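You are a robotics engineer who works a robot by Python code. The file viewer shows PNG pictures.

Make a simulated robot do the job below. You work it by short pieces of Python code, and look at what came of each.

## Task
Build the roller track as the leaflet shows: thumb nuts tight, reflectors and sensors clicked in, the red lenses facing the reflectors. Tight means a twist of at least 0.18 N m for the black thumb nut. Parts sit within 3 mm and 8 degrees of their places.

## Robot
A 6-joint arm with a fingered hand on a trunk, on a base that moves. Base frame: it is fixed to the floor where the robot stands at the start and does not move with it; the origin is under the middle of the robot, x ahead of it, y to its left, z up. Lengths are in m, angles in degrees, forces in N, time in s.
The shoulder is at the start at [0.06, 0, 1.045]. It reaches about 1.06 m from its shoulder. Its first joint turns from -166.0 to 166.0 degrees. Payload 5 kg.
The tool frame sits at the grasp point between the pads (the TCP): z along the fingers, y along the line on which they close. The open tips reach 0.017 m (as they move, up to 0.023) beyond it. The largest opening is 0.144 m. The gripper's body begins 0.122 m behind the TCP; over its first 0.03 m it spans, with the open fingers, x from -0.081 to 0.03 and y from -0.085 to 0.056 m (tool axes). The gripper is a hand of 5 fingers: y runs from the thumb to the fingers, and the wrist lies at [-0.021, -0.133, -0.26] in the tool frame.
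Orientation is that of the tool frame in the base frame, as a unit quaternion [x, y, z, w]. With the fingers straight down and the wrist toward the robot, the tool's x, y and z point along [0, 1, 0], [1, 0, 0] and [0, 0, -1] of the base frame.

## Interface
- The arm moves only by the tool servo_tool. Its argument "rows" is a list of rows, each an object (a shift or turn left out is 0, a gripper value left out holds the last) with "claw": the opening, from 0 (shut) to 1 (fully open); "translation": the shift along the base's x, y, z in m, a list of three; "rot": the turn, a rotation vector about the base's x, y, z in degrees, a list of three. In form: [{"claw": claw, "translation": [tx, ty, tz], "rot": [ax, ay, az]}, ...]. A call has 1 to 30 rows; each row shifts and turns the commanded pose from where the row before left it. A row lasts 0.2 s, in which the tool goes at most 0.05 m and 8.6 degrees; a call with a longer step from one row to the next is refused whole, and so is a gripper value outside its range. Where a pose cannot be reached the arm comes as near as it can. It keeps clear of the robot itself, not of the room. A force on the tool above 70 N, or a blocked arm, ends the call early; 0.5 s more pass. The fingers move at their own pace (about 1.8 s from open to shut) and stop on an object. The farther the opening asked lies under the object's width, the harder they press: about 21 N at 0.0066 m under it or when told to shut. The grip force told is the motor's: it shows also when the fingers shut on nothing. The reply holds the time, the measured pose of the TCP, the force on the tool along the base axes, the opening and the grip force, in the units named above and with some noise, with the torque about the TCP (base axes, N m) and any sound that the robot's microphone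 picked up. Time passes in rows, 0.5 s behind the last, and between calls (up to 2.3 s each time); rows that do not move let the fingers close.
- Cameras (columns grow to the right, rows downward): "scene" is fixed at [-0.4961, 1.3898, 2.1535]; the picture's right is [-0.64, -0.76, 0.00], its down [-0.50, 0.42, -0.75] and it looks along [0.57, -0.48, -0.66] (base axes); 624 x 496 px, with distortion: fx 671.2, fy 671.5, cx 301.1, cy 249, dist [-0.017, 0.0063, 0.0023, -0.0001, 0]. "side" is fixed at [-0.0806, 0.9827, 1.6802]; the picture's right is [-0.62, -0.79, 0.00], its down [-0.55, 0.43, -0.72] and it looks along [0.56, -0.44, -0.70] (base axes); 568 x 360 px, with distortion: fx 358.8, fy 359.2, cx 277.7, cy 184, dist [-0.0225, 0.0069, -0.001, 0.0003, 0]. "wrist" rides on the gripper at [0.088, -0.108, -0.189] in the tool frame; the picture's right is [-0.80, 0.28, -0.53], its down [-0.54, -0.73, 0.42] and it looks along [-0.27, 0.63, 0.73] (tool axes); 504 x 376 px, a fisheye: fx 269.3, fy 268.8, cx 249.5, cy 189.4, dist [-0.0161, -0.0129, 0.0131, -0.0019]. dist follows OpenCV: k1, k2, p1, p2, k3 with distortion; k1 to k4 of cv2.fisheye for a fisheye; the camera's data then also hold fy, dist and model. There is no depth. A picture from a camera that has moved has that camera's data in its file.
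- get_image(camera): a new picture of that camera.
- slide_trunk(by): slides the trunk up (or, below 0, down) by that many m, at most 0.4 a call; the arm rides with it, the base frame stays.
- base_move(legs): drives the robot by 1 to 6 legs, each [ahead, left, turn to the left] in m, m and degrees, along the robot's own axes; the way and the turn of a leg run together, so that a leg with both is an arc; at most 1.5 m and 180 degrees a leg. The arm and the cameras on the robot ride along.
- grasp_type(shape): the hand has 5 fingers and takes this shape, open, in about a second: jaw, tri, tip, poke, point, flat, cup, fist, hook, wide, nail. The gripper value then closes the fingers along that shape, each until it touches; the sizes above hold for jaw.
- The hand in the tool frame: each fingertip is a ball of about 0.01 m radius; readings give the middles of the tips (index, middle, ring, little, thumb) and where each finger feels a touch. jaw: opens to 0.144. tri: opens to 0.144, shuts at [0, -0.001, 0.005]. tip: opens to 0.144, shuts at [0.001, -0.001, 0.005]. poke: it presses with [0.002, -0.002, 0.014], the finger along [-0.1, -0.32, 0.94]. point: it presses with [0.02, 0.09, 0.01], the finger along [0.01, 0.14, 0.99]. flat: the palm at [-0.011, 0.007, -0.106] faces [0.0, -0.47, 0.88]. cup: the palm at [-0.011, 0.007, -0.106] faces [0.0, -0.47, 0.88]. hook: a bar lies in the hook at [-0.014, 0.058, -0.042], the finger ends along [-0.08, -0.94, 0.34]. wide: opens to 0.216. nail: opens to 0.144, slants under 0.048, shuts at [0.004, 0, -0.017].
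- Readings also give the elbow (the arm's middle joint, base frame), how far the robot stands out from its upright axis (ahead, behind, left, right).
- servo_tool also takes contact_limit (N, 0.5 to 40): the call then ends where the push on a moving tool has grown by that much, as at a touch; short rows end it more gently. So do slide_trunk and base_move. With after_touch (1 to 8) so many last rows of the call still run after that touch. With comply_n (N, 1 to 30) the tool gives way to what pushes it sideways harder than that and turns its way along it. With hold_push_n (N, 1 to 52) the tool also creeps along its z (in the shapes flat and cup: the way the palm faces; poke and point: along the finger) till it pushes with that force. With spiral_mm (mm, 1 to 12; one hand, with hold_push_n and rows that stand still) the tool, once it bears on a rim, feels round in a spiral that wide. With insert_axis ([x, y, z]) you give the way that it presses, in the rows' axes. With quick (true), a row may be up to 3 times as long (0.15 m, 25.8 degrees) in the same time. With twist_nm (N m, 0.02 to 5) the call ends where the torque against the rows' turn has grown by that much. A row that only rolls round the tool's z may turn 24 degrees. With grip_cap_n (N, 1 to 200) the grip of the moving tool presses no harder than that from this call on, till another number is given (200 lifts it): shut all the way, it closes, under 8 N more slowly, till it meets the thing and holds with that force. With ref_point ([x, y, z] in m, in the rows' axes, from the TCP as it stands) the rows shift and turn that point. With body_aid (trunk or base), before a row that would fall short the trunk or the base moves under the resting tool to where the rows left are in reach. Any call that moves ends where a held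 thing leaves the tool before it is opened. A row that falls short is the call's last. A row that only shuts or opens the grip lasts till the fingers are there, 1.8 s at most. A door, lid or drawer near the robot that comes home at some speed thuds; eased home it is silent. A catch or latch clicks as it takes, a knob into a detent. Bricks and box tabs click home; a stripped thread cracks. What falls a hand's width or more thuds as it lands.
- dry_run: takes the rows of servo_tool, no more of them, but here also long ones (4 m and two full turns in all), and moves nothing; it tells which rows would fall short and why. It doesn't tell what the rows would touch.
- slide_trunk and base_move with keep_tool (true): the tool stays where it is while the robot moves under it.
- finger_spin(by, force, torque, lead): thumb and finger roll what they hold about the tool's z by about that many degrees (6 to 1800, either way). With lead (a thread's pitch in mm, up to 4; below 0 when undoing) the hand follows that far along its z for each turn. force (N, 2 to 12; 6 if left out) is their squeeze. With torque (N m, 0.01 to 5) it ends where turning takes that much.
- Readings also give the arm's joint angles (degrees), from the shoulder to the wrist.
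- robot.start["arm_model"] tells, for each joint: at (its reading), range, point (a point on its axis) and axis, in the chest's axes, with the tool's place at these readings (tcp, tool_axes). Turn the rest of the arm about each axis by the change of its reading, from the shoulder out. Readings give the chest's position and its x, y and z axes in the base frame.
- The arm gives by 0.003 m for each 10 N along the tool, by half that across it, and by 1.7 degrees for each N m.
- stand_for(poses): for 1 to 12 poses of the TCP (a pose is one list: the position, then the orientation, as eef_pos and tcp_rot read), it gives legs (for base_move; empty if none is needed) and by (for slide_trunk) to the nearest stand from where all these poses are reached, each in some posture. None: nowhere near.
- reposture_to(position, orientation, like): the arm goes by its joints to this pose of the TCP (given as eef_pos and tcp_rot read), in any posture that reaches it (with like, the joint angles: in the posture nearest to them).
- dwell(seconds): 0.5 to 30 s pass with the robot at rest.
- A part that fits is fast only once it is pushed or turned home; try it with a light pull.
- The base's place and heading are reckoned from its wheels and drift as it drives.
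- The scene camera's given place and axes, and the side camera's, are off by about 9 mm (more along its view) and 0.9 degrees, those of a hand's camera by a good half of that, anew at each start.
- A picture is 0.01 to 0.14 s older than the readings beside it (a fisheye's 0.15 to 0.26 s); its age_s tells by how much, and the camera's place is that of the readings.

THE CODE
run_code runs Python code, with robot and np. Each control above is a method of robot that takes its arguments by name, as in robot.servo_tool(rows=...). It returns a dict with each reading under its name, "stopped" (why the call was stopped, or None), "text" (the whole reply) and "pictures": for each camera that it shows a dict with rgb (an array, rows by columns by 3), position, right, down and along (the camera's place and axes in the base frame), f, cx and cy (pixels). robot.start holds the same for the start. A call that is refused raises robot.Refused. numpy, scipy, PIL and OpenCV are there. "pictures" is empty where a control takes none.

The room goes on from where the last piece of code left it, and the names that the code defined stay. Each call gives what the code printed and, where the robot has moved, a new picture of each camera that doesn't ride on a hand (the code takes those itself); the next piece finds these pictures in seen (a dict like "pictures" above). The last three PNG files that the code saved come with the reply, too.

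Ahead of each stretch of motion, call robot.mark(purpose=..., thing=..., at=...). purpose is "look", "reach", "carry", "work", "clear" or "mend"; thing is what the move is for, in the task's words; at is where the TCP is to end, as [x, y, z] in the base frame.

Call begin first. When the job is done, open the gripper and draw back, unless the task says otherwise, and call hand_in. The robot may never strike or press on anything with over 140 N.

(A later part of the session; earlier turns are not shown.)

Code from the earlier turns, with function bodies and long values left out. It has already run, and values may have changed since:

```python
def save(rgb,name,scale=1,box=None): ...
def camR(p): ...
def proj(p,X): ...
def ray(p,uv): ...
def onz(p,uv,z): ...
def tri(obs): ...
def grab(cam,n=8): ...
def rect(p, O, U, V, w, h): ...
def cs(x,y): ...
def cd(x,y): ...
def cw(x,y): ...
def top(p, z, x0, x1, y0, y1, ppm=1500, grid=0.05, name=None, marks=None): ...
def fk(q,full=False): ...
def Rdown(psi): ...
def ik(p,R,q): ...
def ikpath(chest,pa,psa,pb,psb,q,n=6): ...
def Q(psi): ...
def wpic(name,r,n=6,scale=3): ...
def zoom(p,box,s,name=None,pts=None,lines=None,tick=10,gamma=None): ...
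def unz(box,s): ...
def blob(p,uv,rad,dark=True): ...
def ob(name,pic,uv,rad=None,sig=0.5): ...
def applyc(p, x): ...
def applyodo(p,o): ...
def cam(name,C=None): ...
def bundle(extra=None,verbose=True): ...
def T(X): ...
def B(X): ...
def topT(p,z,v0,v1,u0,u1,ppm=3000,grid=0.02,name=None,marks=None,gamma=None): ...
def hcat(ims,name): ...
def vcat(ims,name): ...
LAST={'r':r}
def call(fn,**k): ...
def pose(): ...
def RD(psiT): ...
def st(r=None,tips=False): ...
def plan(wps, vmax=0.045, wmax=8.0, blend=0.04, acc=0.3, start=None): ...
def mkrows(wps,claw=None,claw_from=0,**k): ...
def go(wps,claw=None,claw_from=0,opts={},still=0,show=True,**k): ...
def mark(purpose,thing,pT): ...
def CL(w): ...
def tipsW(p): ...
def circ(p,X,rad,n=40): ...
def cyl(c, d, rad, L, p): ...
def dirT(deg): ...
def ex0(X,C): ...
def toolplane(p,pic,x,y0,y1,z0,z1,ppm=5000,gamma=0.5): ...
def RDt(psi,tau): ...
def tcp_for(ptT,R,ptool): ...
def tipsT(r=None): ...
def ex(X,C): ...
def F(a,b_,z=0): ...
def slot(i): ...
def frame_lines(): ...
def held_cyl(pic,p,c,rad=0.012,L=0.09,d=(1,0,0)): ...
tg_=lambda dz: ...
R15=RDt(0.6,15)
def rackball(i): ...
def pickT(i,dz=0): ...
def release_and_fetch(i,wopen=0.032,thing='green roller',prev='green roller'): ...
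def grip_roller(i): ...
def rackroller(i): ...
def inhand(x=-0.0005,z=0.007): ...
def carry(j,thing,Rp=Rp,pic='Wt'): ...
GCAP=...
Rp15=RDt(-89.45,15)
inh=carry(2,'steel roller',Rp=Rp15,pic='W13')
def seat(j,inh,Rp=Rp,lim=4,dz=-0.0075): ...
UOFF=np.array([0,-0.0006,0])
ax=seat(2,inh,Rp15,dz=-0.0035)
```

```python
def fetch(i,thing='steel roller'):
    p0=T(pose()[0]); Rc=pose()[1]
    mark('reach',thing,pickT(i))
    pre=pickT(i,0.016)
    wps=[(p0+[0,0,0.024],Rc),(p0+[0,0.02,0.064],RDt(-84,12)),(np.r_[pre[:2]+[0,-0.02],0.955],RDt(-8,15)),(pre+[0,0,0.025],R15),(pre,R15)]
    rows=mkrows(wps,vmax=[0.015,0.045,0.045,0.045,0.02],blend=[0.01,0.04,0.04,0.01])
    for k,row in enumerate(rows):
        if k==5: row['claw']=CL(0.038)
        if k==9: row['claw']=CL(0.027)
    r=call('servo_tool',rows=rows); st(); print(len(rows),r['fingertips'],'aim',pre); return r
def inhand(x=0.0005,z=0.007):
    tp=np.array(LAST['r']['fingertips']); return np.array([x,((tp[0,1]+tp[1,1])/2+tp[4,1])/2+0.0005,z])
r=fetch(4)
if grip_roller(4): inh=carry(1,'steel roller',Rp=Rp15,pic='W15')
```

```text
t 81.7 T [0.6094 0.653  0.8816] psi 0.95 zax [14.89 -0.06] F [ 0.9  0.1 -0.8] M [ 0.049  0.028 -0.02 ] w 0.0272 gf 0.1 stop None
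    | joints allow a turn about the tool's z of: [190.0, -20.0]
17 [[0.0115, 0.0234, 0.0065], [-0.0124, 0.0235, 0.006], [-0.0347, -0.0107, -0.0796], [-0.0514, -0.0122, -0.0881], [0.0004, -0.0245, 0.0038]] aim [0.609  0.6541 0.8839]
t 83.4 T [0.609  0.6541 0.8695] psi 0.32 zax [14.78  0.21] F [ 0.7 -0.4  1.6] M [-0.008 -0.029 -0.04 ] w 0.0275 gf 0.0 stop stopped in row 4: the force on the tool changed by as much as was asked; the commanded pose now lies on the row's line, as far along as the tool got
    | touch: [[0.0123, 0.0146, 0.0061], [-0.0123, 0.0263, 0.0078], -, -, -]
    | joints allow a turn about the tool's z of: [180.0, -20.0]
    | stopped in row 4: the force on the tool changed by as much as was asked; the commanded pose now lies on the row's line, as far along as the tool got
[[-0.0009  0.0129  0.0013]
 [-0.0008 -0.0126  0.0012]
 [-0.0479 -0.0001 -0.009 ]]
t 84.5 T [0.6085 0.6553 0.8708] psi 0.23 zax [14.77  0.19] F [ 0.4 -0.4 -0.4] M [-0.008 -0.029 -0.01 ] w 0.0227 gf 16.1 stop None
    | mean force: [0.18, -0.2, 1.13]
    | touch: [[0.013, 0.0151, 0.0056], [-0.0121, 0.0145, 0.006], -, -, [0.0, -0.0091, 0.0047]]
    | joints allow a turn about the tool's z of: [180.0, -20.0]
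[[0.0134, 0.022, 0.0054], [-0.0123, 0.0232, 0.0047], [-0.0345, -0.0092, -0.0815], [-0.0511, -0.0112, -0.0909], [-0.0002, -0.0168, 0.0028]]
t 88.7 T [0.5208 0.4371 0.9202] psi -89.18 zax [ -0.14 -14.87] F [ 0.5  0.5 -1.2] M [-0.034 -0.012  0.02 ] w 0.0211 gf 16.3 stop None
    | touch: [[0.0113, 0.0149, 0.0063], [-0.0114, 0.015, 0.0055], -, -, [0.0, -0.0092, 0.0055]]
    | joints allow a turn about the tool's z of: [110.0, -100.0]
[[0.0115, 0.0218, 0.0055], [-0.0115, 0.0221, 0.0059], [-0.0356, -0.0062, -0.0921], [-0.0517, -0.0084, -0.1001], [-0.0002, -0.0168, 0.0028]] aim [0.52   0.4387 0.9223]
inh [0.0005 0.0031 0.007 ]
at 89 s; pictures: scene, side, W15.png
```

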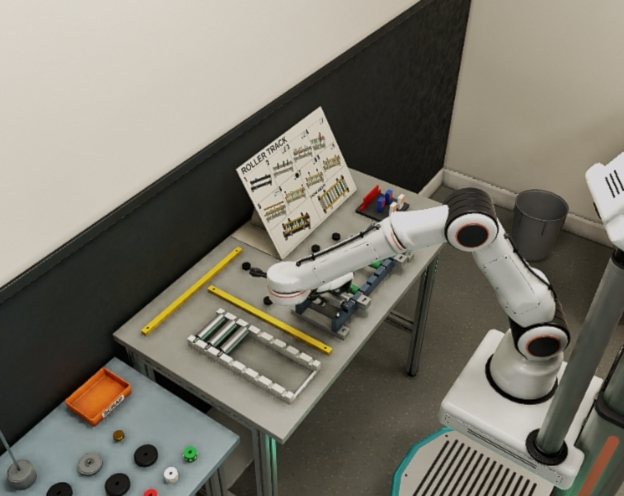

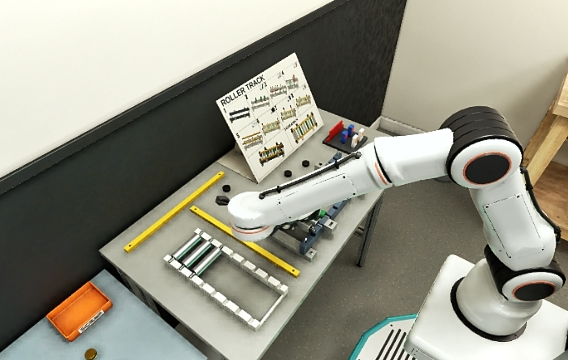

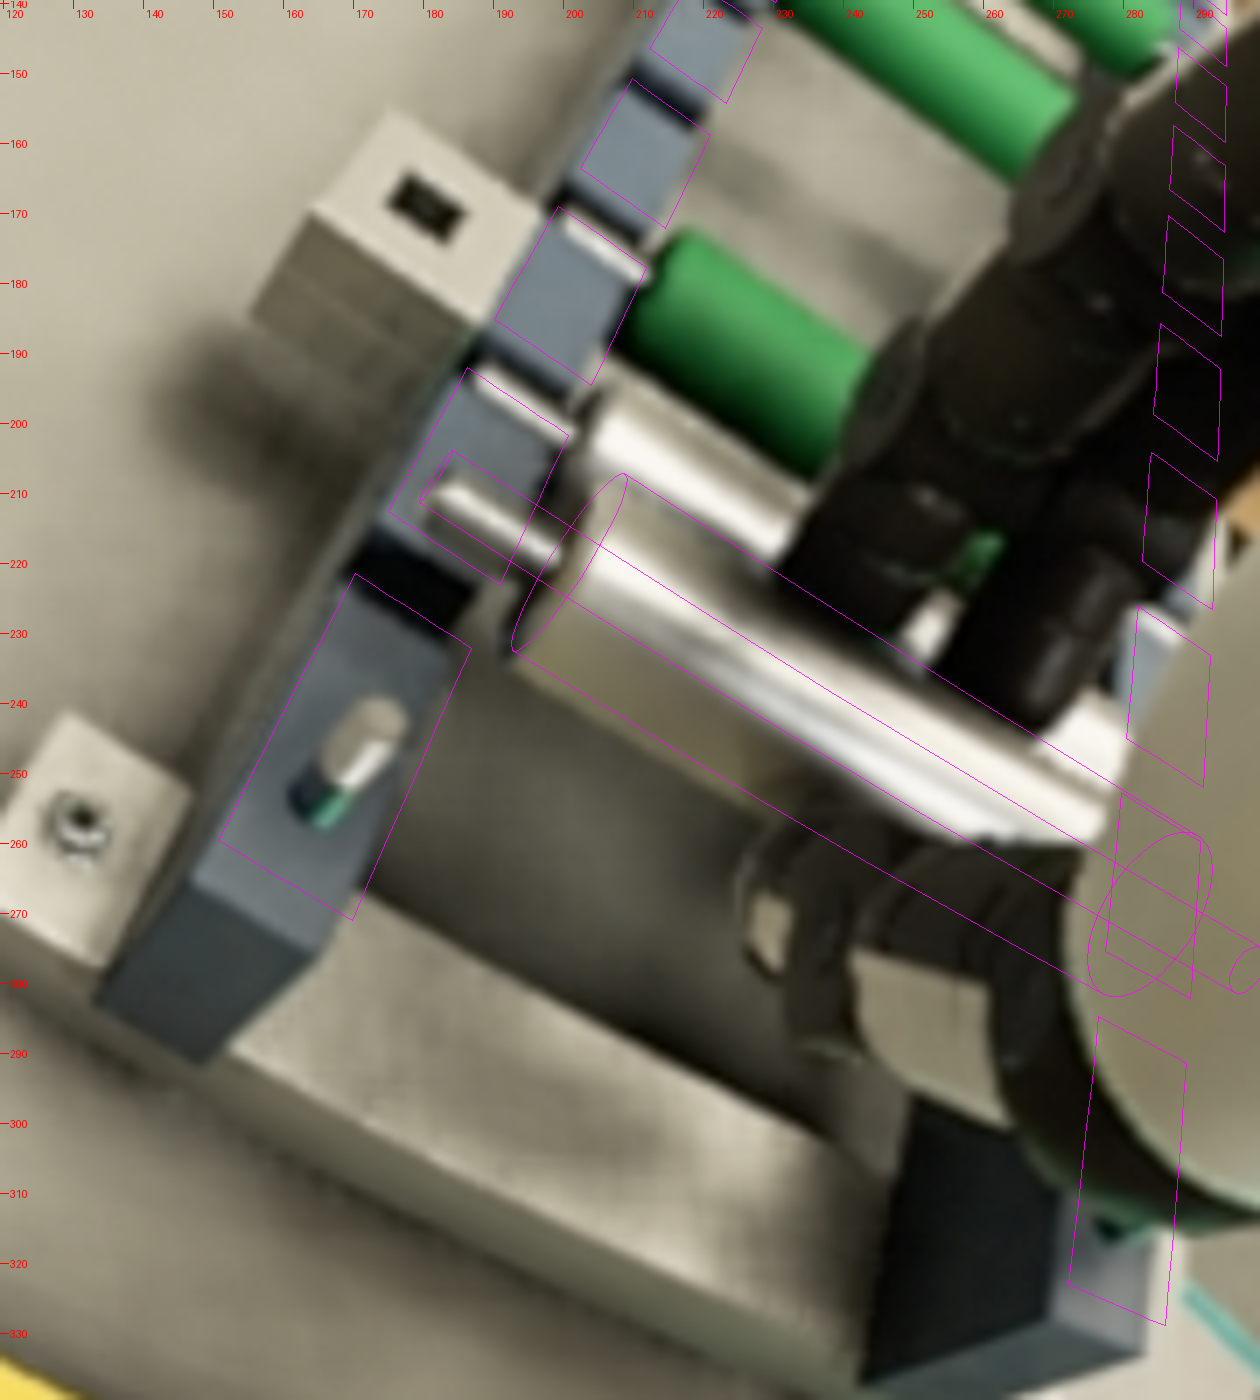

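```python
def letgo(w=0.026,thing='steel roller'):
    mark('clear',thing,T(pose()[0])+[0,0,0.03])
    r=call('servo_tool',rows=[{'claw':CL(w)}]); st(); print(r['fingertips']); return r
inh[0]=-0.0005; inh[1]=0.0026
ax=seat(1,inh,Rp15,dz=-0.003)
if ax[2]<0.001:
    letgo(); r=fetch(5)
    if grip_roller(5): inh=carry(5,'steel roller',Rp=Rp15,pic='W16')
```

```text
t 90.2 T [0.5204 0.4385 0.9039] psi -89.25 zax [  0.36 -14.59] F [-0.8 -0.6 -0.9] M [-0.024 -0.014 -0.06 ] w 0.0211 gf 16.1 stop None
    | touch: [[0.0119, 0.0141, 0.0061], [-0.0121, 0.0148, 0.0065], -, -, [-0.0003, -0.0091, 0.0038]]
    | joints allow a turn about the tool's z of: [110.0, -100.0]
axis [-0.0005  0.     -0.0026]
t 91.3 T [0.5206 0.439  0.9042] psi -89.12 zax [  0.26 -14.58] F [0.4 0.8 0.6] M [-0.029  0.008  0.01 ] w 0.0274 gf 0.2 stop None
    | mean force: [-0.01, -0.08, -0.57]
    | touch: [-, [-0.0124, 0.0134, 0.0077], -, -, -]
    | joints allow a turn about the tool's z of: [110.0, -100.0]
[[0.0116, 0.0233, 0.0051], [-0.012, 0.0248, 0.0056], [-0.0356, -0.0062, -0.0921], [-0.0517, -0.0084, -0.1001], [0.0003, -0.019, 0.0025]]
t 95.2 T [0.6488 0.6544 0.8844] psi 0.21 zax [14.7   0.28] F [0.8 1.1 0.1] M [-0.017  0.015 -0.03 ] w 0.0256 gf 0.1 stop None
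    | joints allow a turn about the tool's z of: [130.0, -20.0]
17 [[0.0133, 0.0231, 0.0064], [-0.0122, 0.0243, 0.006], [-0.0353, -0.0103, -0.0797], [-0.0516, -0.0108, -0.088], [-0.0011, -0.0251, 0.0033]] aim [0.649  0.6545 0.8839]
t 96.6 T [0.6498 0.6544 0.8689] psi 0.43 zax [15.55  0.12] F [ 0.1 -0.7  3.5] M [-0.019 -0.109 -0.03 ] w 0.0264 gf 0.2 stop None
    | touch: [[0.0137, 0.0142, 0.0064], [-0.0116, 0.027, 0.0082], -, -, -]
    | joints allow a turn about the tool's z of: [130.0, -20.0]
[[ 0.0008  0.0126  0.001 ]
 [-0.0003 -0.0125  0.0017]
 [-0.0476 -0.0017 -0.0096]]
t 98.0 T [0.6493 0.6533 0.8676] psi 0.51 zax [15.45  0.06] F [-0.9 -0.3  2.8] M [-0.081 -0.071  0.   ] w 0.0222 gf 15.8 stop None
    | mean force: [-0.47, -0.85, 3.35]
    | touch: [[0.0118, 0.0145, 0.0064], [-0.0126, 0.0186, 0.0056], -, -, [0.0004, -0.0093, 0.0047]]
    | joints allow a turn about the tool's z of: [130.0, -20.0]
[[0.0127, 0.0218, 0.0054], [-0.0117, 0.0224, 0.0048], [-0.0356, -0.0094, -0.0859], [-0.0511, -0.0099, -0.0953], [-0.0008, -0.017, 0.0039]]
t 102.2 T [0.5214 0.2793 0.923 ] psi -89.21 zax [  0.03 -14.44] F [ 0.3 -0.1 -0.9] M [-0.032 -0.002 -0.01 ] w 0.0213 gf 16.4 stop None
    | touch: [[0.0124, 0.0152, 0.0055], [-0.0117, 0.0146, 0.0053], -, -, [-0.0007, -0.008, 0.0067]]
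    | joints allow a turn about the tool's z of: [120.0, -80.0]
[[0.0123, 0.0218, 0.0065], [-0.0117, 0.0224, 0.0048], [-0.0363, -0.0065, -0.0931], [-0.0521, -0.0078, -0.0994], [-0.0008, -0.017, 0.0039]] aim [0.5216 0.2784 0.9224]
inh [0.0005 0.0031 0.007 ]
at 102 s; pictures: scene, side, W16.png
```

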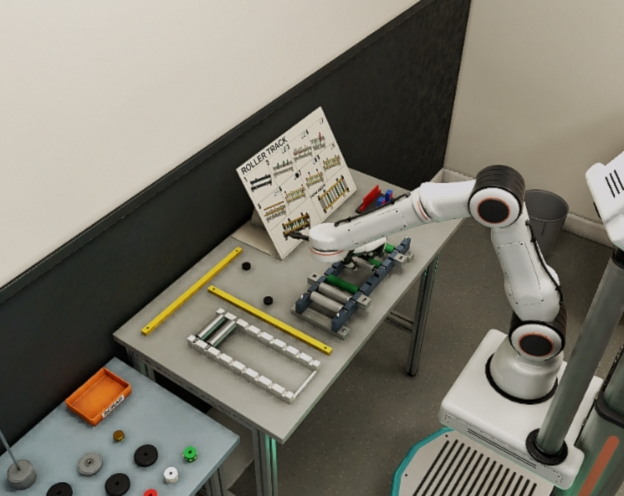

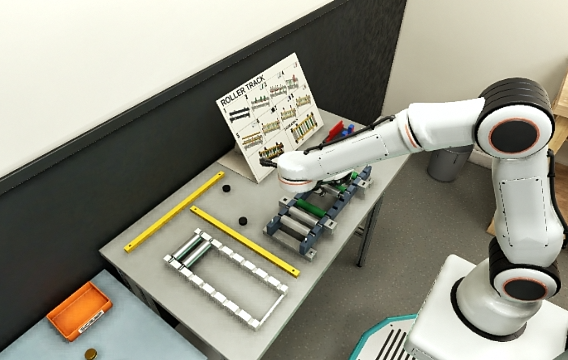

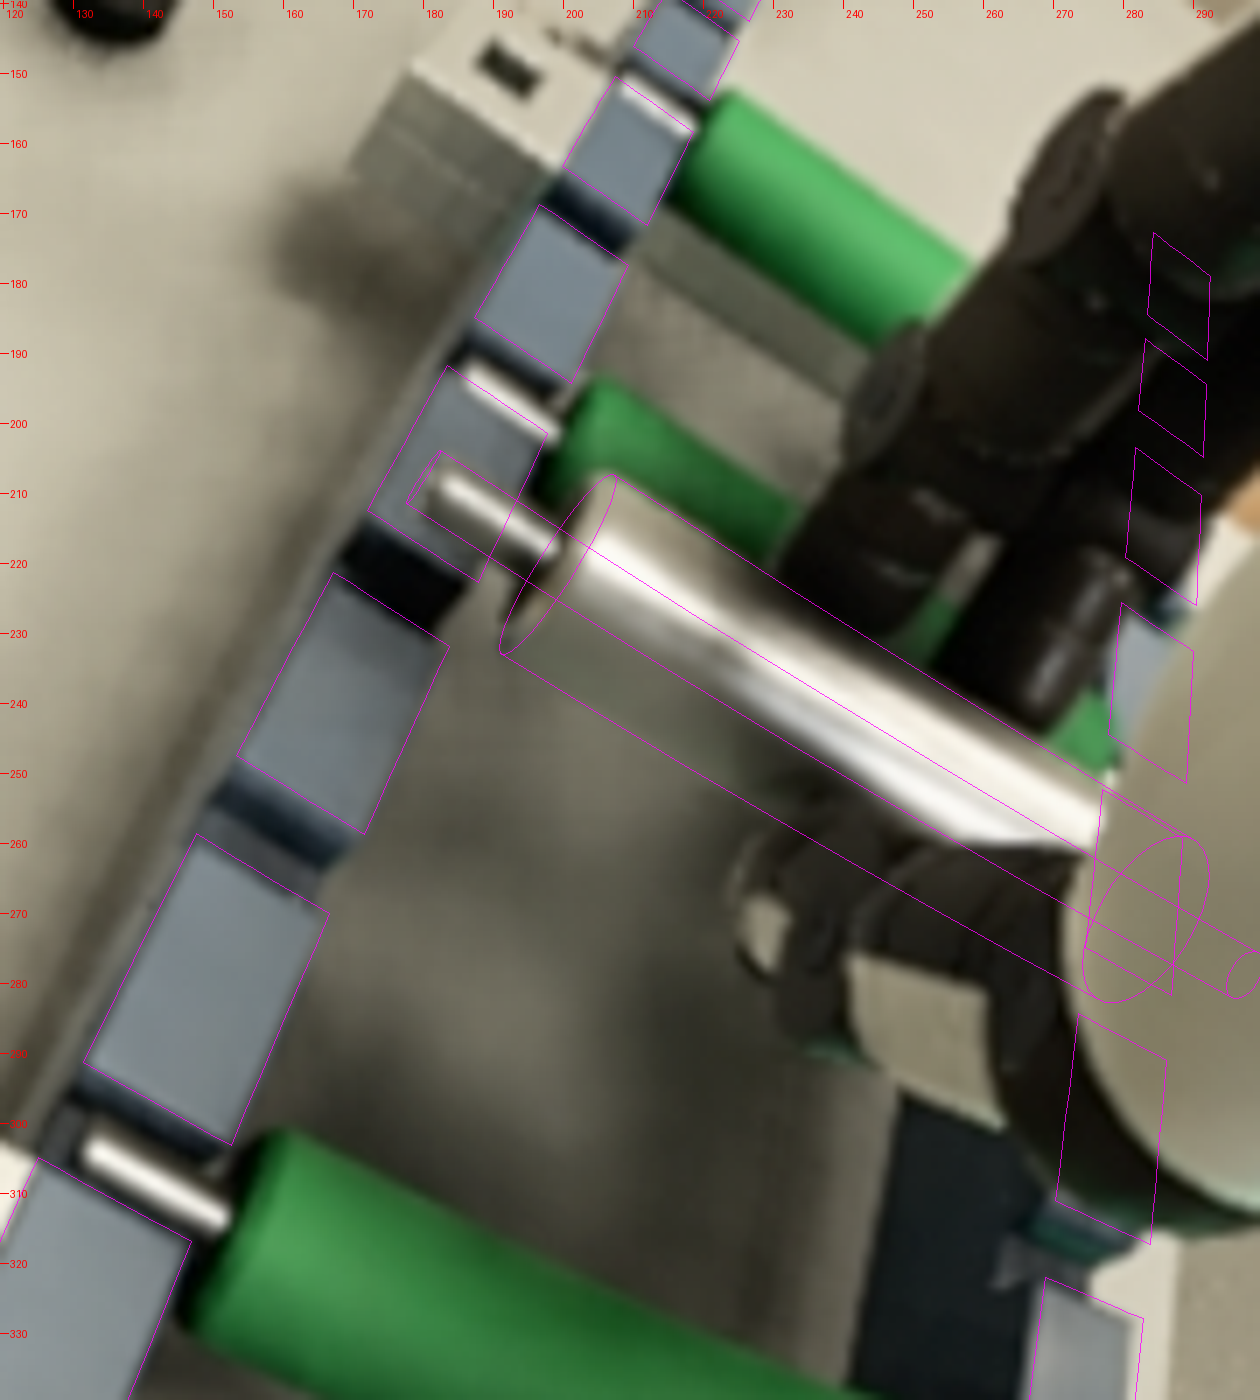

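```python
inh[0]=-0.0005; inh[1]=0.0030
ax=seat(5,inh,Rp15,dz=-0.003)
def grip_roller(i,up=0.0):
    tp=np.array(LAST['r']['fingertips']); yb=(tp[0,1]+tp[1,1])/2
    t=lambda dz: tcp_for(rackball(i)+[0,0,dz],R15,[0,yb,0.0059])
    r=go([(t(0.010),R15),(t(-0.0005+up),R15)],vmax=0.004,acc=1,blend=0.002,opts=dict(contact_limit=5)); print(tipsT()[[0,1,4]]-rackball(i))
    if tipsT()[0,2]-rackball(i)[2]>0.003+up: print('HIGH'); return False
    r=call('servo_tool',rows=[{'claw':0.0}],grip_cap_n=GCAP); st(); print(r['fingertips'])
    return r['grasp_force']>8
Rp5=RDt(-89.45,5)
if ax[2]<0.001:
    letgo(); r=fetch(6)
    if grip_roller(6,0.004):
        _inh=inhand
        inhand=lambda x=0.0,z=0.0095:_inh(x,z)
        inh=carry(4,'steel roller',Rp=Rp5,pic='W17')
```

```text
t 103.7 T [0.5228 0.2769 0.9026] psi -89.35 zax [  0.18 -14.91] F [ 0.3 -0.2 -0.8] M [-0.026  0.017  0.   ] w 0.0213 gf 16.3 stop None
    | touch: [[0.0121, 0.0149, 0.0062], [-0.0122, 0.0154, 0.0048], -, -, [0.0001, -0.0087, 0.0064]]
    | joints allow a turn about the tool's z of: [120.0, -80.0]
axis [ 0.0002 -0.002  -0.0038]
t 105.1 T [0.5229 0.2774 0.9027] psi -89.36 zax [  0.28 -15.03] F [0.1 1.3 1.9] M [-0.055  0.025 -0.03 ] w 0.0258 gf 0.0 stop None
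    | mean force: [-0.17, 0.24, 0.22]
    | touch: [[0.0119, 0.0129, 0.0069], [-0.0118, 0.0338, 0.0087], -, -, -]
    | joints allow a turn about the tool's z of: [120.0, -80.0]
[[0.0124, 0.0229, 0.0061], [-0.0123, 0.0243, 0.0047], [-0.0363, -0.0065, -0.0931], [-0.0521, -0.0078, -0.0994], [0.0, -0.0201, 0.0037]]
t 109.5 T [0.6905 0.6551 0.8828] psi 0.38 zax [14.3   0.28] F [ 0.7 -0.4  0.1] M [0.022 0.004 0.02 ] w 0.0281 gf 0.1 stop None
    | joints allow a turn about the tool's z of: [100.0, -20.0]
17 [[0.0115, 0.0235, 0.005], [-0.0121, 0.0225, 0.0044], [-0.0353, -0.0102, -0.0778], [-0.0512, -0.0115, -0.0881], [-0.0005, -0.0254, 0.0041]] aim [0.689  0.6549 0.8839]
t 110.5 T [0.6903 0.6553 0.872 ] psi 0.40 zax [14.83  0.12] F [ 1.2 -0.  -0.4] M [-0.017  0.015  0.   ] w 0.0282 gf 0.2 stop None
    | touch: [-, [-0.0123, 0.0129, 0.0079], -, -, -]
    | joints allow a turn about the tool's z of: [100.0, -20.0]
[[ 0.      0.0117  0.0048]
 [-0.0004 -0.0123  0.0034]
 [-0.0474 -0.0006 -0.007 ]]
t 111.8 T [0.6903 0.6557 0.872 ] psi 0.50 zax [14.84  0.14] F [1.  1.3 1.3] M [ 0.019 -0.046  0.   ] w 0.0205 gf 16.1 stop None
    | mean force: [1.12, 0.38, 0.6]
    | touch: [[0.0121, 0.0131, 0.007], [-0.0126, 0.0135, 0.0068], -, -, [-0.0005, -0.0099, 0.008]]
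    | joints allow a turn about the tool's z of: [100.0, -20.0]
[[0.0124, 0.0195, 0.0053], [-0.0132, 0.0202, 0.005], [-0.0353, -0.01, -0.0866], [-0.0505, -0.0096, -0.0937], [0.0009, -0.0182, 0.0039]]
t 116.0 T [0.5205 0.3155 0.9255] psi -89.22 zax [-0.31 -5.26] F [ 0.2  0.1 -1.2] M [ 0.012  0.007 -0.03 ] w 0.0199 gf 16.0 stop None
    | touch: [[0.0118, 0.0122, 0.0068], [-0.0129, 0.0123, 0.0067], -, -, [0.0008, -0.0099, 0.0066]]
    | joints allow a turn about the tool's z of: [130.0, -70.0]
[[0.0125, 0.0194, 0.0045], [-0.0124, 0.0206, 0.0047], [-0.0346, -0.0071, -0.0932], [-0.052, -0.0083, -0.0995], [-0.0003, -0.0179, 0.0049]] aim [0.5217 0.3157 0.9257]
inh [0.     0.0016 0.0095]
at 116 s; pictures: scene, side, W17.png
```

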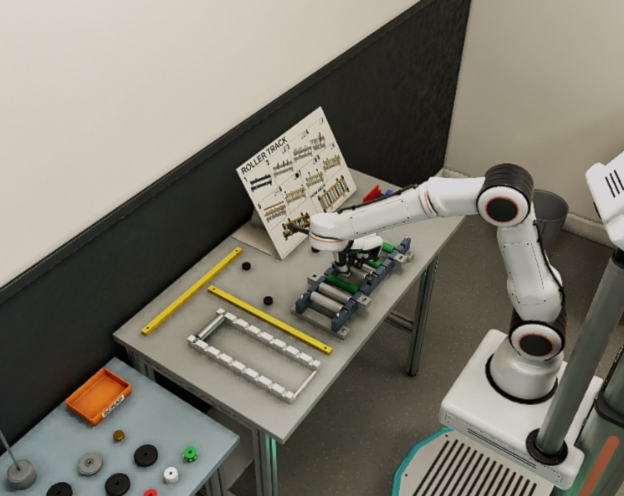

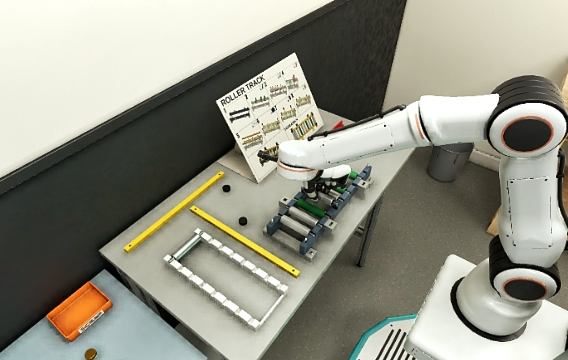

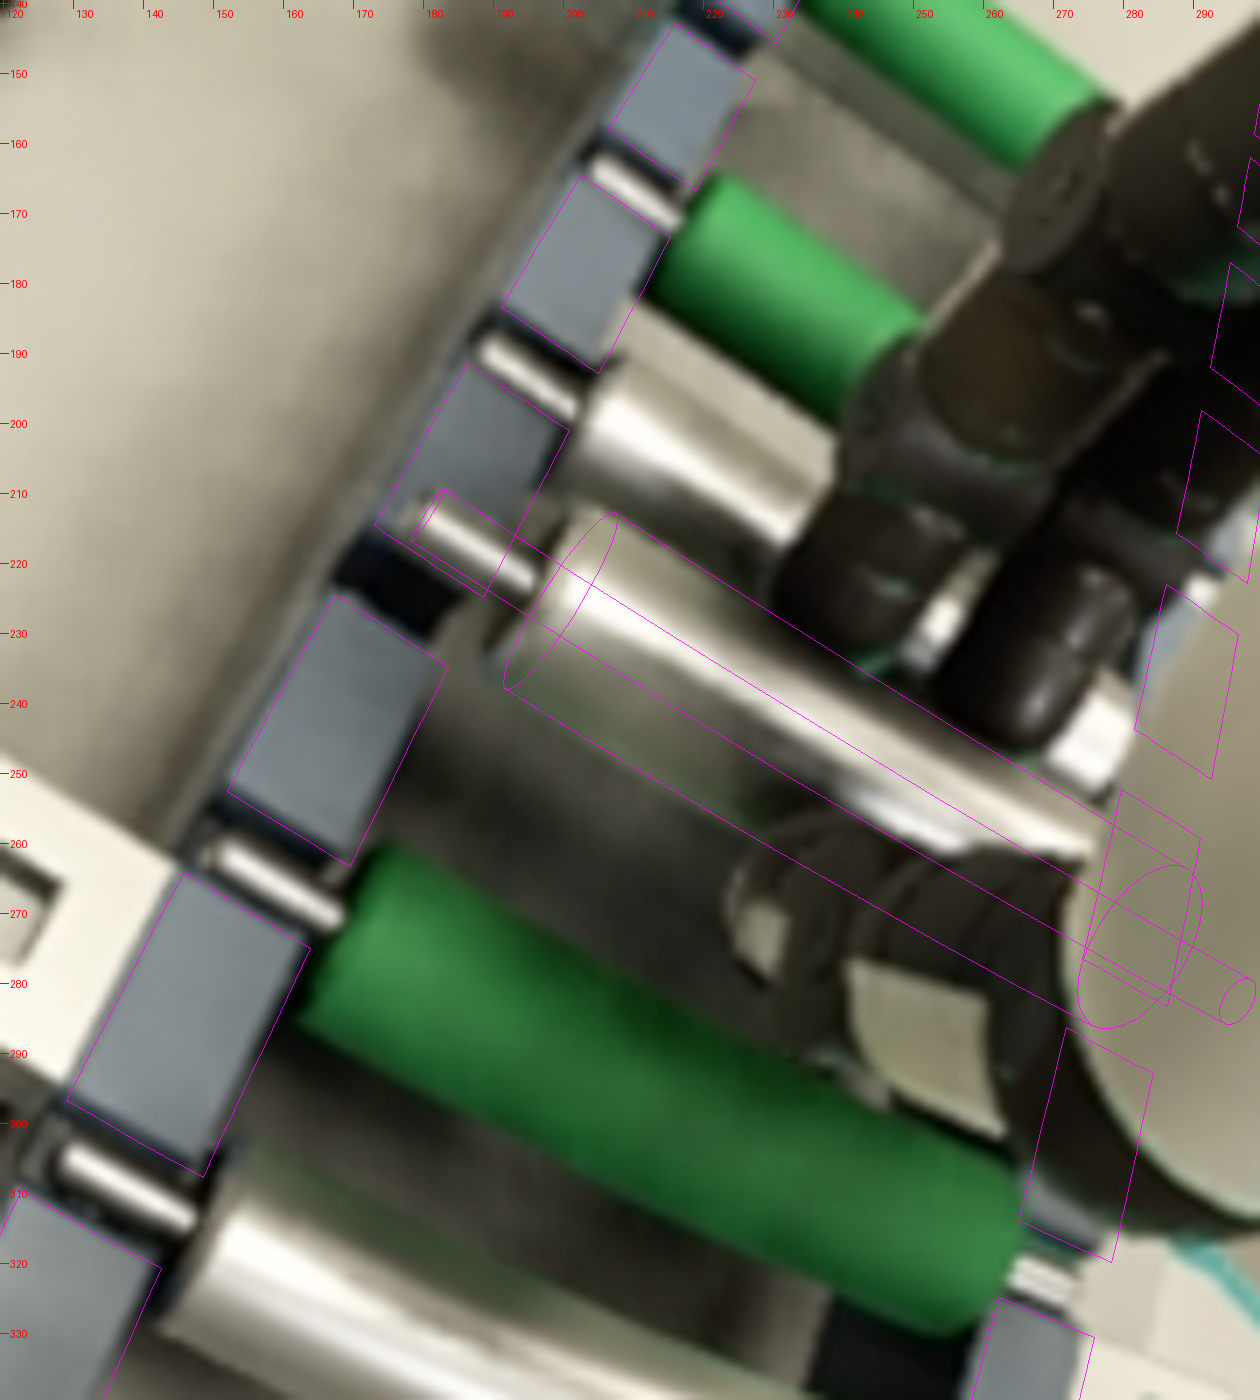

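```python
inh[0]=0.0008; inh[1]=0.0014
ax=seat(4,inh,Rp5,lim=3,dz=-0.0005)
if ax[2]<0.003:
    letgo(0.0245)
    q=wpic('W18',LAST['r']); p=cam('W18'); zoom(p,(120,140,300,340),7,'W18.png',lines=frame_lines()+cyl(slot(4)-[0,0,0.0063],dirT(0.55),0.012,0.09,p),gamma=0.8)
```

```text
t 117.3 T [0.5197 0.3135 0.9119] psi -89.70 zax [ 0.15 -5.1 ] F [ 1.4 -0.6  0. ] M [ 0.036 -0.02   0.02 ] w 0.0204 gf 16.2 stop None
    | touch: [[0.012, 0.0116, 0.0071], [-0.0123, 0.0124, 0.007], -, -, [0.0005, -0.0118, 0.006]]
    | joints allow a turn about the tool's z of: [130.0, -70.0]
axis [-0.0011 -0.003   0.0022]
t 118.1 T [0.5197 0.3134 0.912 ] psi -89.70 zax [ 0.17 -4.99] F [ 0.2 -1.2  2.3] M [ 0.024  0.014 -0.01 ] w 0.0244 gf 0.1 stop None
    | mean force: [0.23, -1.1, 1.33]
    | touch: [[0.0115, 0.0128, 0.0071], [-0.0123, 0.0254, 0.009], -, -, [0.0026, -0.0222, 0.0071]]
    | joints allow a turn about the tool's z of: [130.0, -70.0]
[[0.0119, 0.0222, 0.0051], [-0.0122, 0.0223, 0.0048], [-0.036, -0.0057, -0.0927], [-0.052, -0.0083, -0.0995], [0.0002, -0.0182, 0.0027]]
at 118 s; pictures: scene, side, W18.png
```

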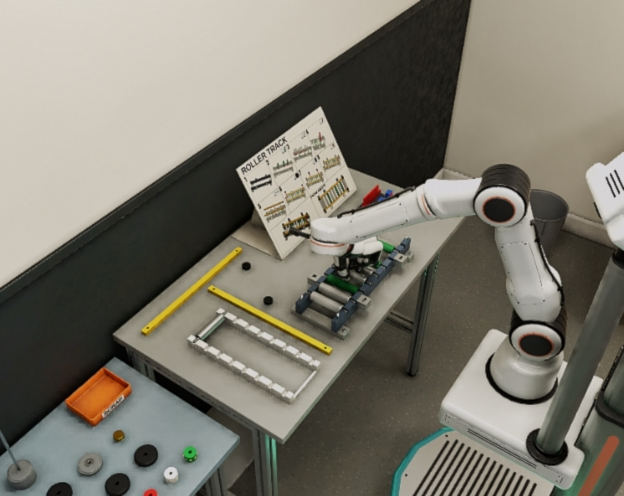

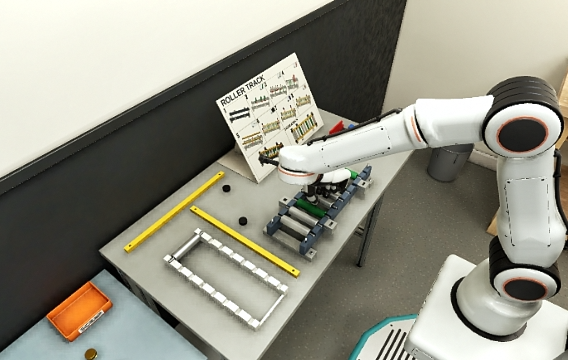

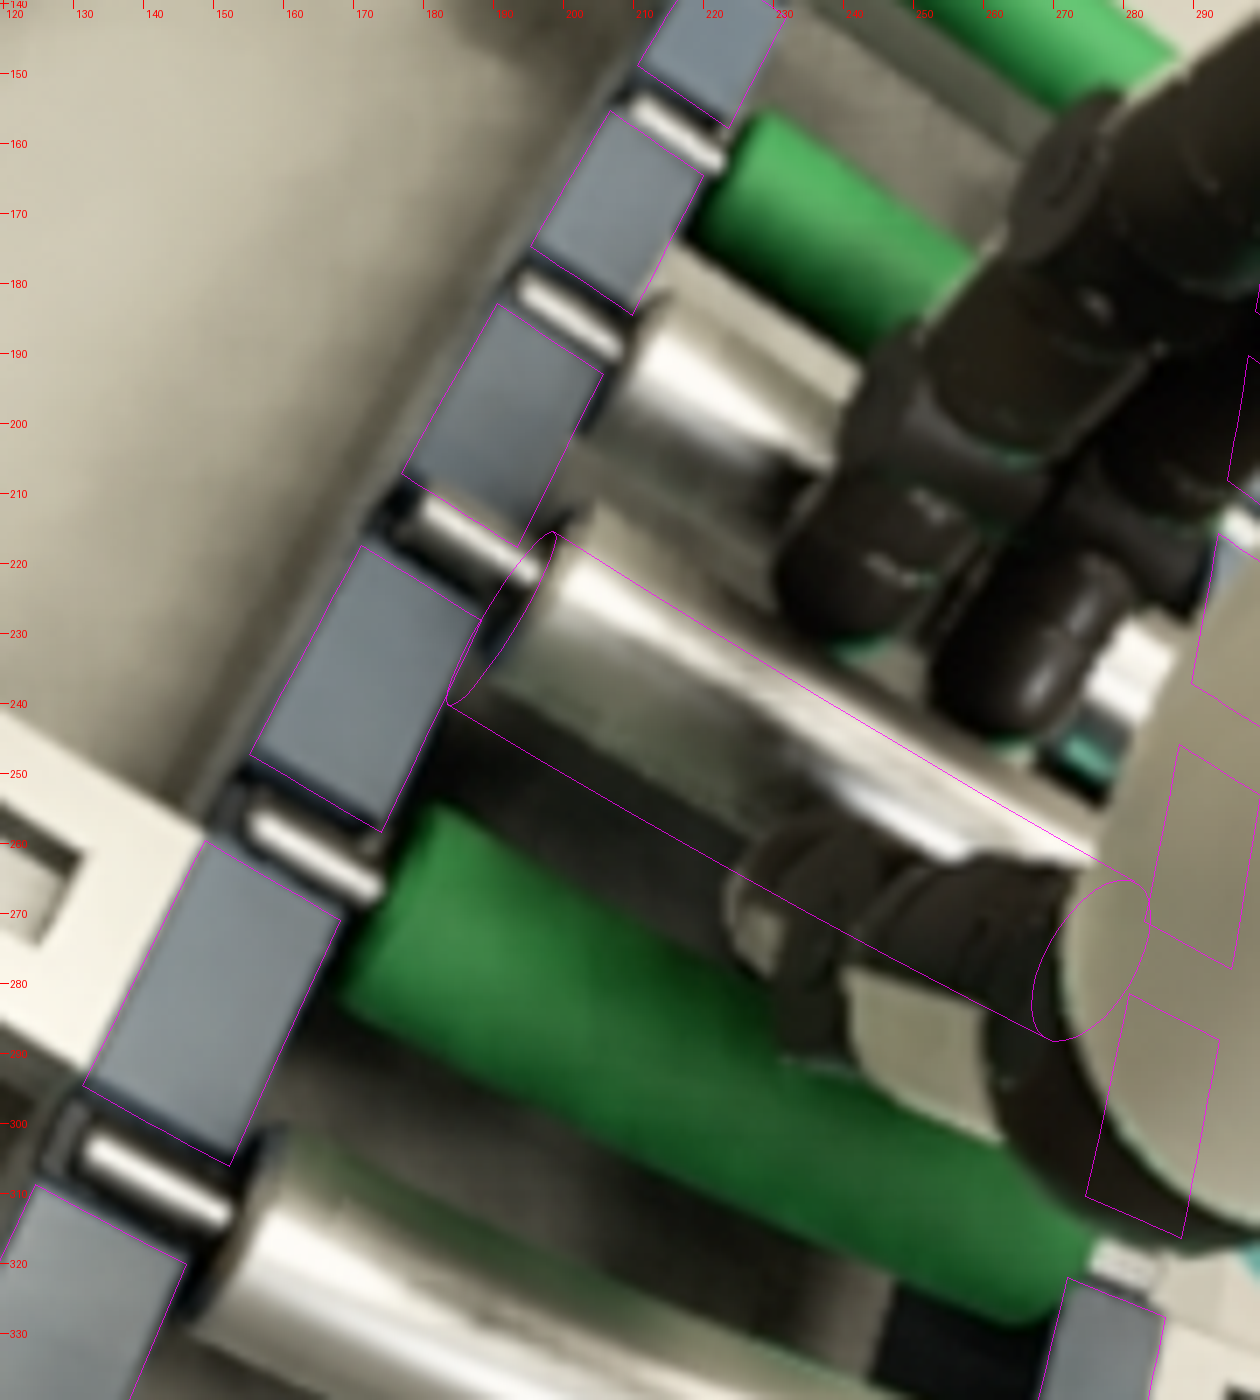

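```python
p0=T(pose()[0])
rows=[{'claw':CL(0.030),'translation':[float(x) for x in B([0,0.0004,0.0012])]} for k in range(4)]
r=call('servo_tool',rows=rows); st(); print(r['fingertips'])
q=wpic('W19',LAST['r']); p=cam('W19'); zoom(p,(120,140,300,340),7,'W19.png',lines=frame_lines()+cyl(slot(4)-[0,0,0.0063],dirT(0.55),0.012,0.09,p),gamma=0.8)
```

```text
t 119.4 T [0.5208 0.3156 0.9149] psi -89.71 zax [ 0.26 -5.11] F [ 0.  -3.   1.5] M [ 0.024 -0.027 -0.02 ] w 0.0304 gf 0.1 stop None
    | touch: [-, -, -, -, [0.005, -0.0321, 0.0091]]
    | joints allow a turn about the tool's z of: [130.0, -70.0]
[[0.0116, 0.0225, 0.0048], [-0.0116, 0.0239, 0.0051], [-0.036, -0.0057, -0.0927], [-0.052, -0.0083, -0.0995], [-0.0007, -0.0211, 0.0036]]
at 119 s; pictures: scene, side, W19.png
```

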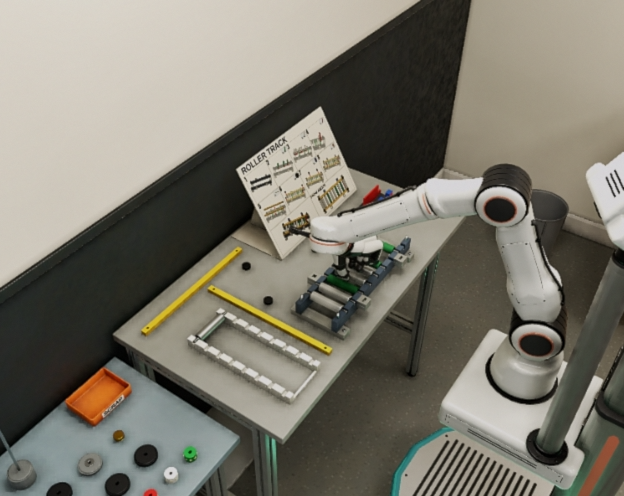

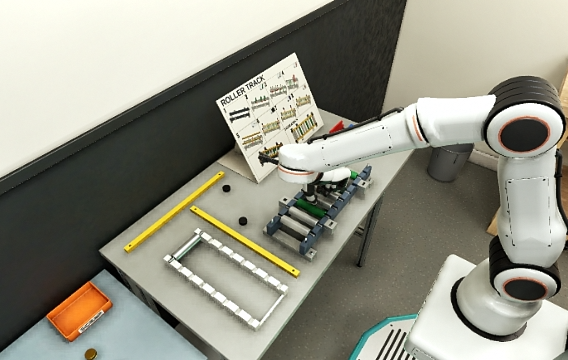

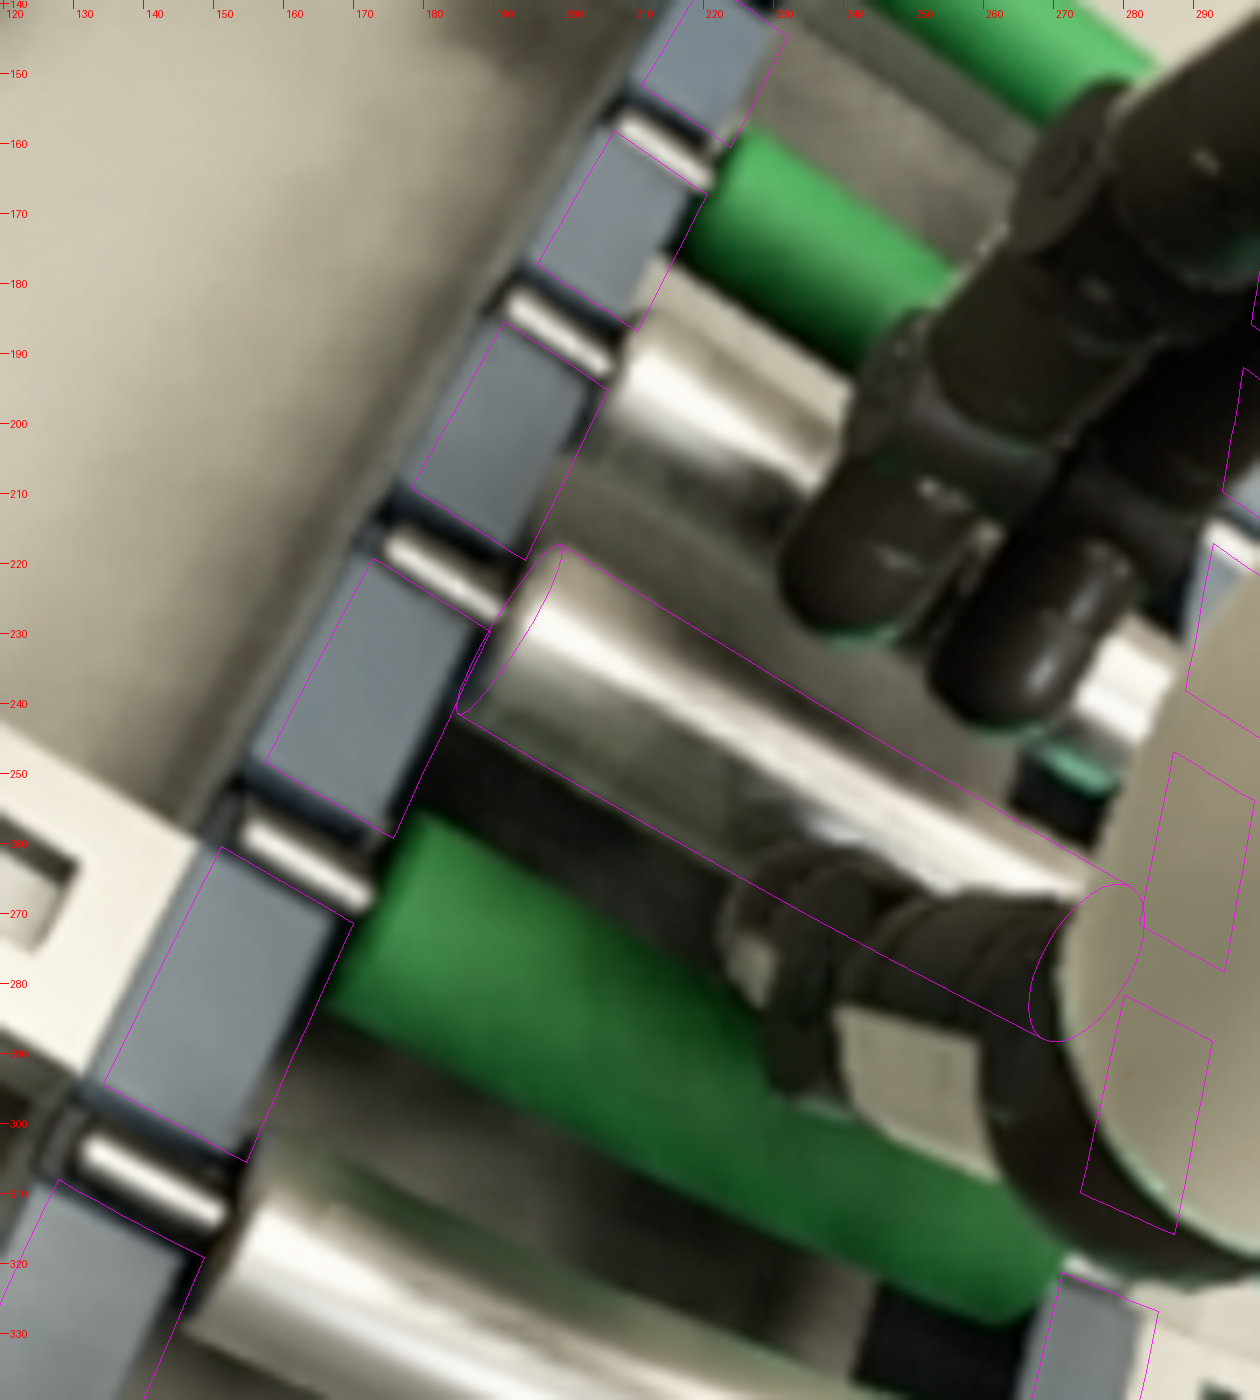

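```python
Rp2=RDt(-89.45,1.5)
r=fetch(7)
if grip_roller(7,0.005):
    inhand=lambda x=0.0003,z=0.0108:_inh(x,z)
    inh=carry(7,'steel roller',Rp=Rp2,pic='W20')
```

```text
t 123.4 T [0.7273 0.6575 0.8844] psi 0.31 zax [14.71  0.3 ] F [ 0.7 -0.1  0.2] M [-0.029  0.008 -0.01 ] w 0.025 gf 0.1 stop None
    | joints allow a turn about the tool's z of: [80.0, -20.0]
17 [[0.0127, 0.0226, 0.006], [-0.0131, 0.0234, 0.0054], [-0.0351, -0.0095, -0.0779], [-0.0521, -0.0123, -0.0863], [-0.0001, -0.0249, 0.0038]] aim [0.729  0.6553 0.8839]
t 124.6 T [0.7325 0.6555 0.8743] psi 0.81 zax [14.61  0.29] F [-0.2  0.6 -0.7] M [ 0.022  0.004 -0.03 ] w 0.025 gf 0.0 stop None
    | joints allow a turn about the tool's z of: [80.0, -20.0]
[[ 0.0015  0.013   0.0058]
 [ 0.0025 -0.0128  0.0065]
 [-0.0448 -0.0005 -0.0042]]
t 125.7 T [0.7323 0.6556 0.874 ] psi 0.81 zax [14.61  0.29] F [-0.5 -0.4 -0.3] M [-0.014  0.024 -0.02 ] w 0.0174 gf 15.7 stop None
    | mean force: [0.36, 0.03, 0.38]
    | touch: [[0.0118, 0.0122, 0.0071], [-0.0119, 0.0108, 0.0074], -, -, [0.0002, -0.0116, 0.0074]]
    | joints allow a turn about the tool's z of: [80.0, -20.0]
[[0.0129, 0.0186, 0.0057], [-0.0125, 0.0186, 0.005], [-0.0346, -0.0093, -0.0847], [-0.0505, -0.0103, -0.0945], [-0.0002, -0.019, 0.0038]]
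t 130.8 T [0.5228 0.1923 0.9248] psi -89.24 zax [-0.07 -1.49] F [-0.6  0.3 -1.2] M [-0.024  0.027 -0.02 ] w 0.0166 gf 15.6 stop None
    | touch: [[0.0129, 0.0118, 0.0067], [-0.0117, 0.0118, 0.0078], -, -, [-0.0001, -0.0109, 0.0064]]
    | joints allow a turn about the tool's z of: [150.0, -60.0]
[[0.013, 0.0183, 0.0061], [-0.0125, 0.0186, 0.005], [-0.036, -0.0076, -0.0928], [-0.0524, -0.0077, -0.1], [-0.0002, -0.019, 0.0038]] aim [0.5226 0.1942 0.9272]
inh [0.0003 0.0002 0.0108]
at 131 s; pictures: scene, side, W20.png
```

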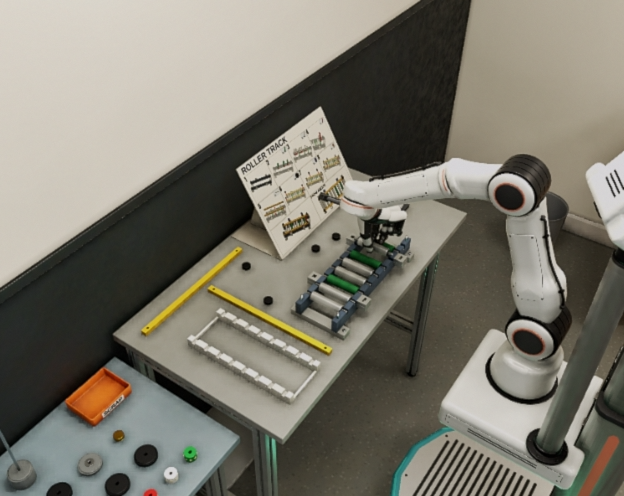

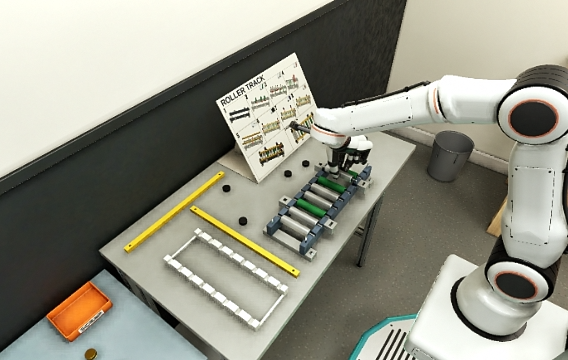

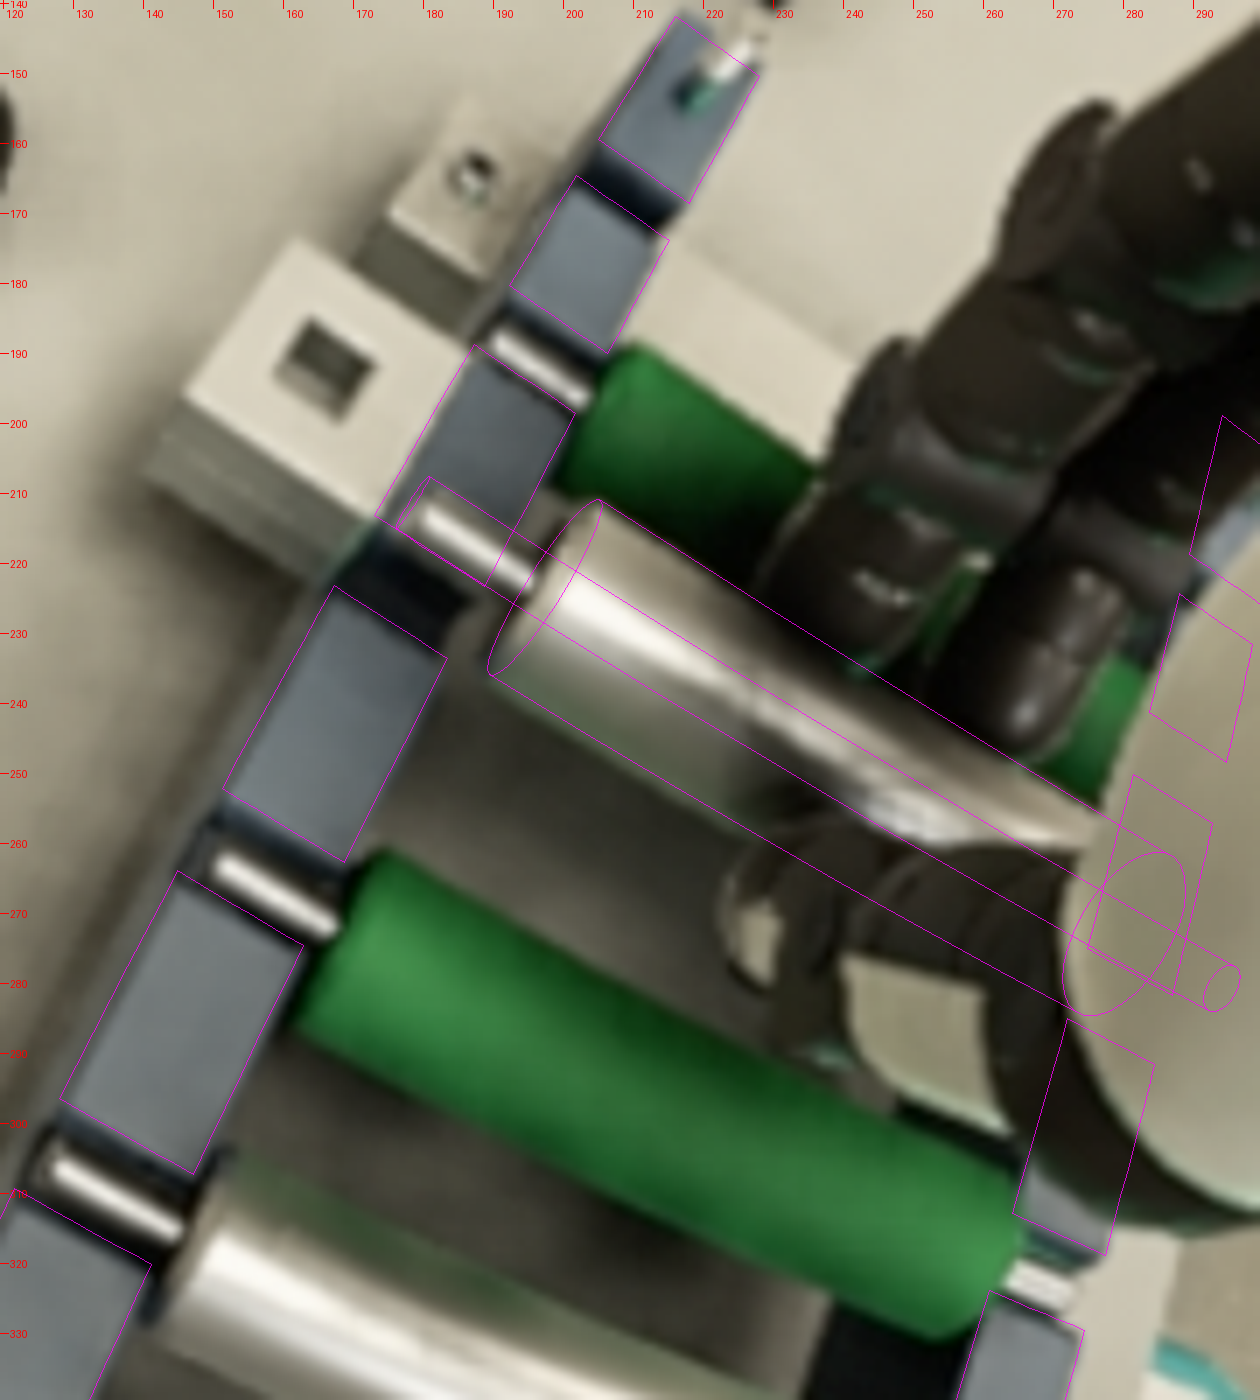

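```python
ax=seat(7,inh,Rp2,lim=3,dz=0.0005)
if ax[2]<0.003 and abs(ax[1])<0.003:
    mark('clear','steel roller',T(pose()[0])+[0,0,0.03])
    rows=[{'claw':CL(0.027)}]+[{'translation':[0,0,0.0012]} for k in range(3)]
    r=call('servo_tool',rows=rows); st(); print(r['fingertips'])
q=wpic('W21',LAST['r']); p=cam('W21'); zoom(p,(120,140,300,340),7,'W21.png',lines=frame_lines()+cyl(slot(7)-[0,0,0.0063],dirT(0.55),0.012,0.09,p),gamma=0.8)
zoom(p,(120,30,300,170),8,'a.png')
zoom(cam('W12'),(130,60,260,190),10,'b.png')
```

```text
t 132.0 T [0.5219 0.1943 0.9115] psi -89.24 zax [-0.07 -1.49] F [-0.2 -0.9 -0.4] M [ 0.    0.   -0.01] w 0.0163 gf 15.6 stop None
    | touch: [[0.0133, 0.0121, 0.0071], [-0.0125, 0.0119, 0.007], -, -, [0.0008, -0.0117, 0.0071]]
    | joints allow a turn about the tool's z of: [140.0, -60.0]
axis [-0.0007 -0.0004  0.0003]
t 134.0 T [0.5227 0.1931 0.9172] psi -89.49 zax [ 0.04 -1.51] F [-0.3 -3.8  3.9] M [ 0.032  0.002 -0.02 ] w 0.0262 gf 0.1 stop None
    | touch: [-, -, -, -, [0.0053, -0.0317, 0.0131]]
    | joints allow a turn about the tool's z of: [140.0, -60.0]
[[0.0131, 0.0242, 0.006], [-0.0115, 0.0233, 0.0049], [-0.0348, -0.0082, -0.0885], [-0.0521, -0.0087, -0.0964], [-0.0005, -0.0239, 0.0043]]
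at 134 s; pictures: scene, side, W21.png, a.png, b.png
```

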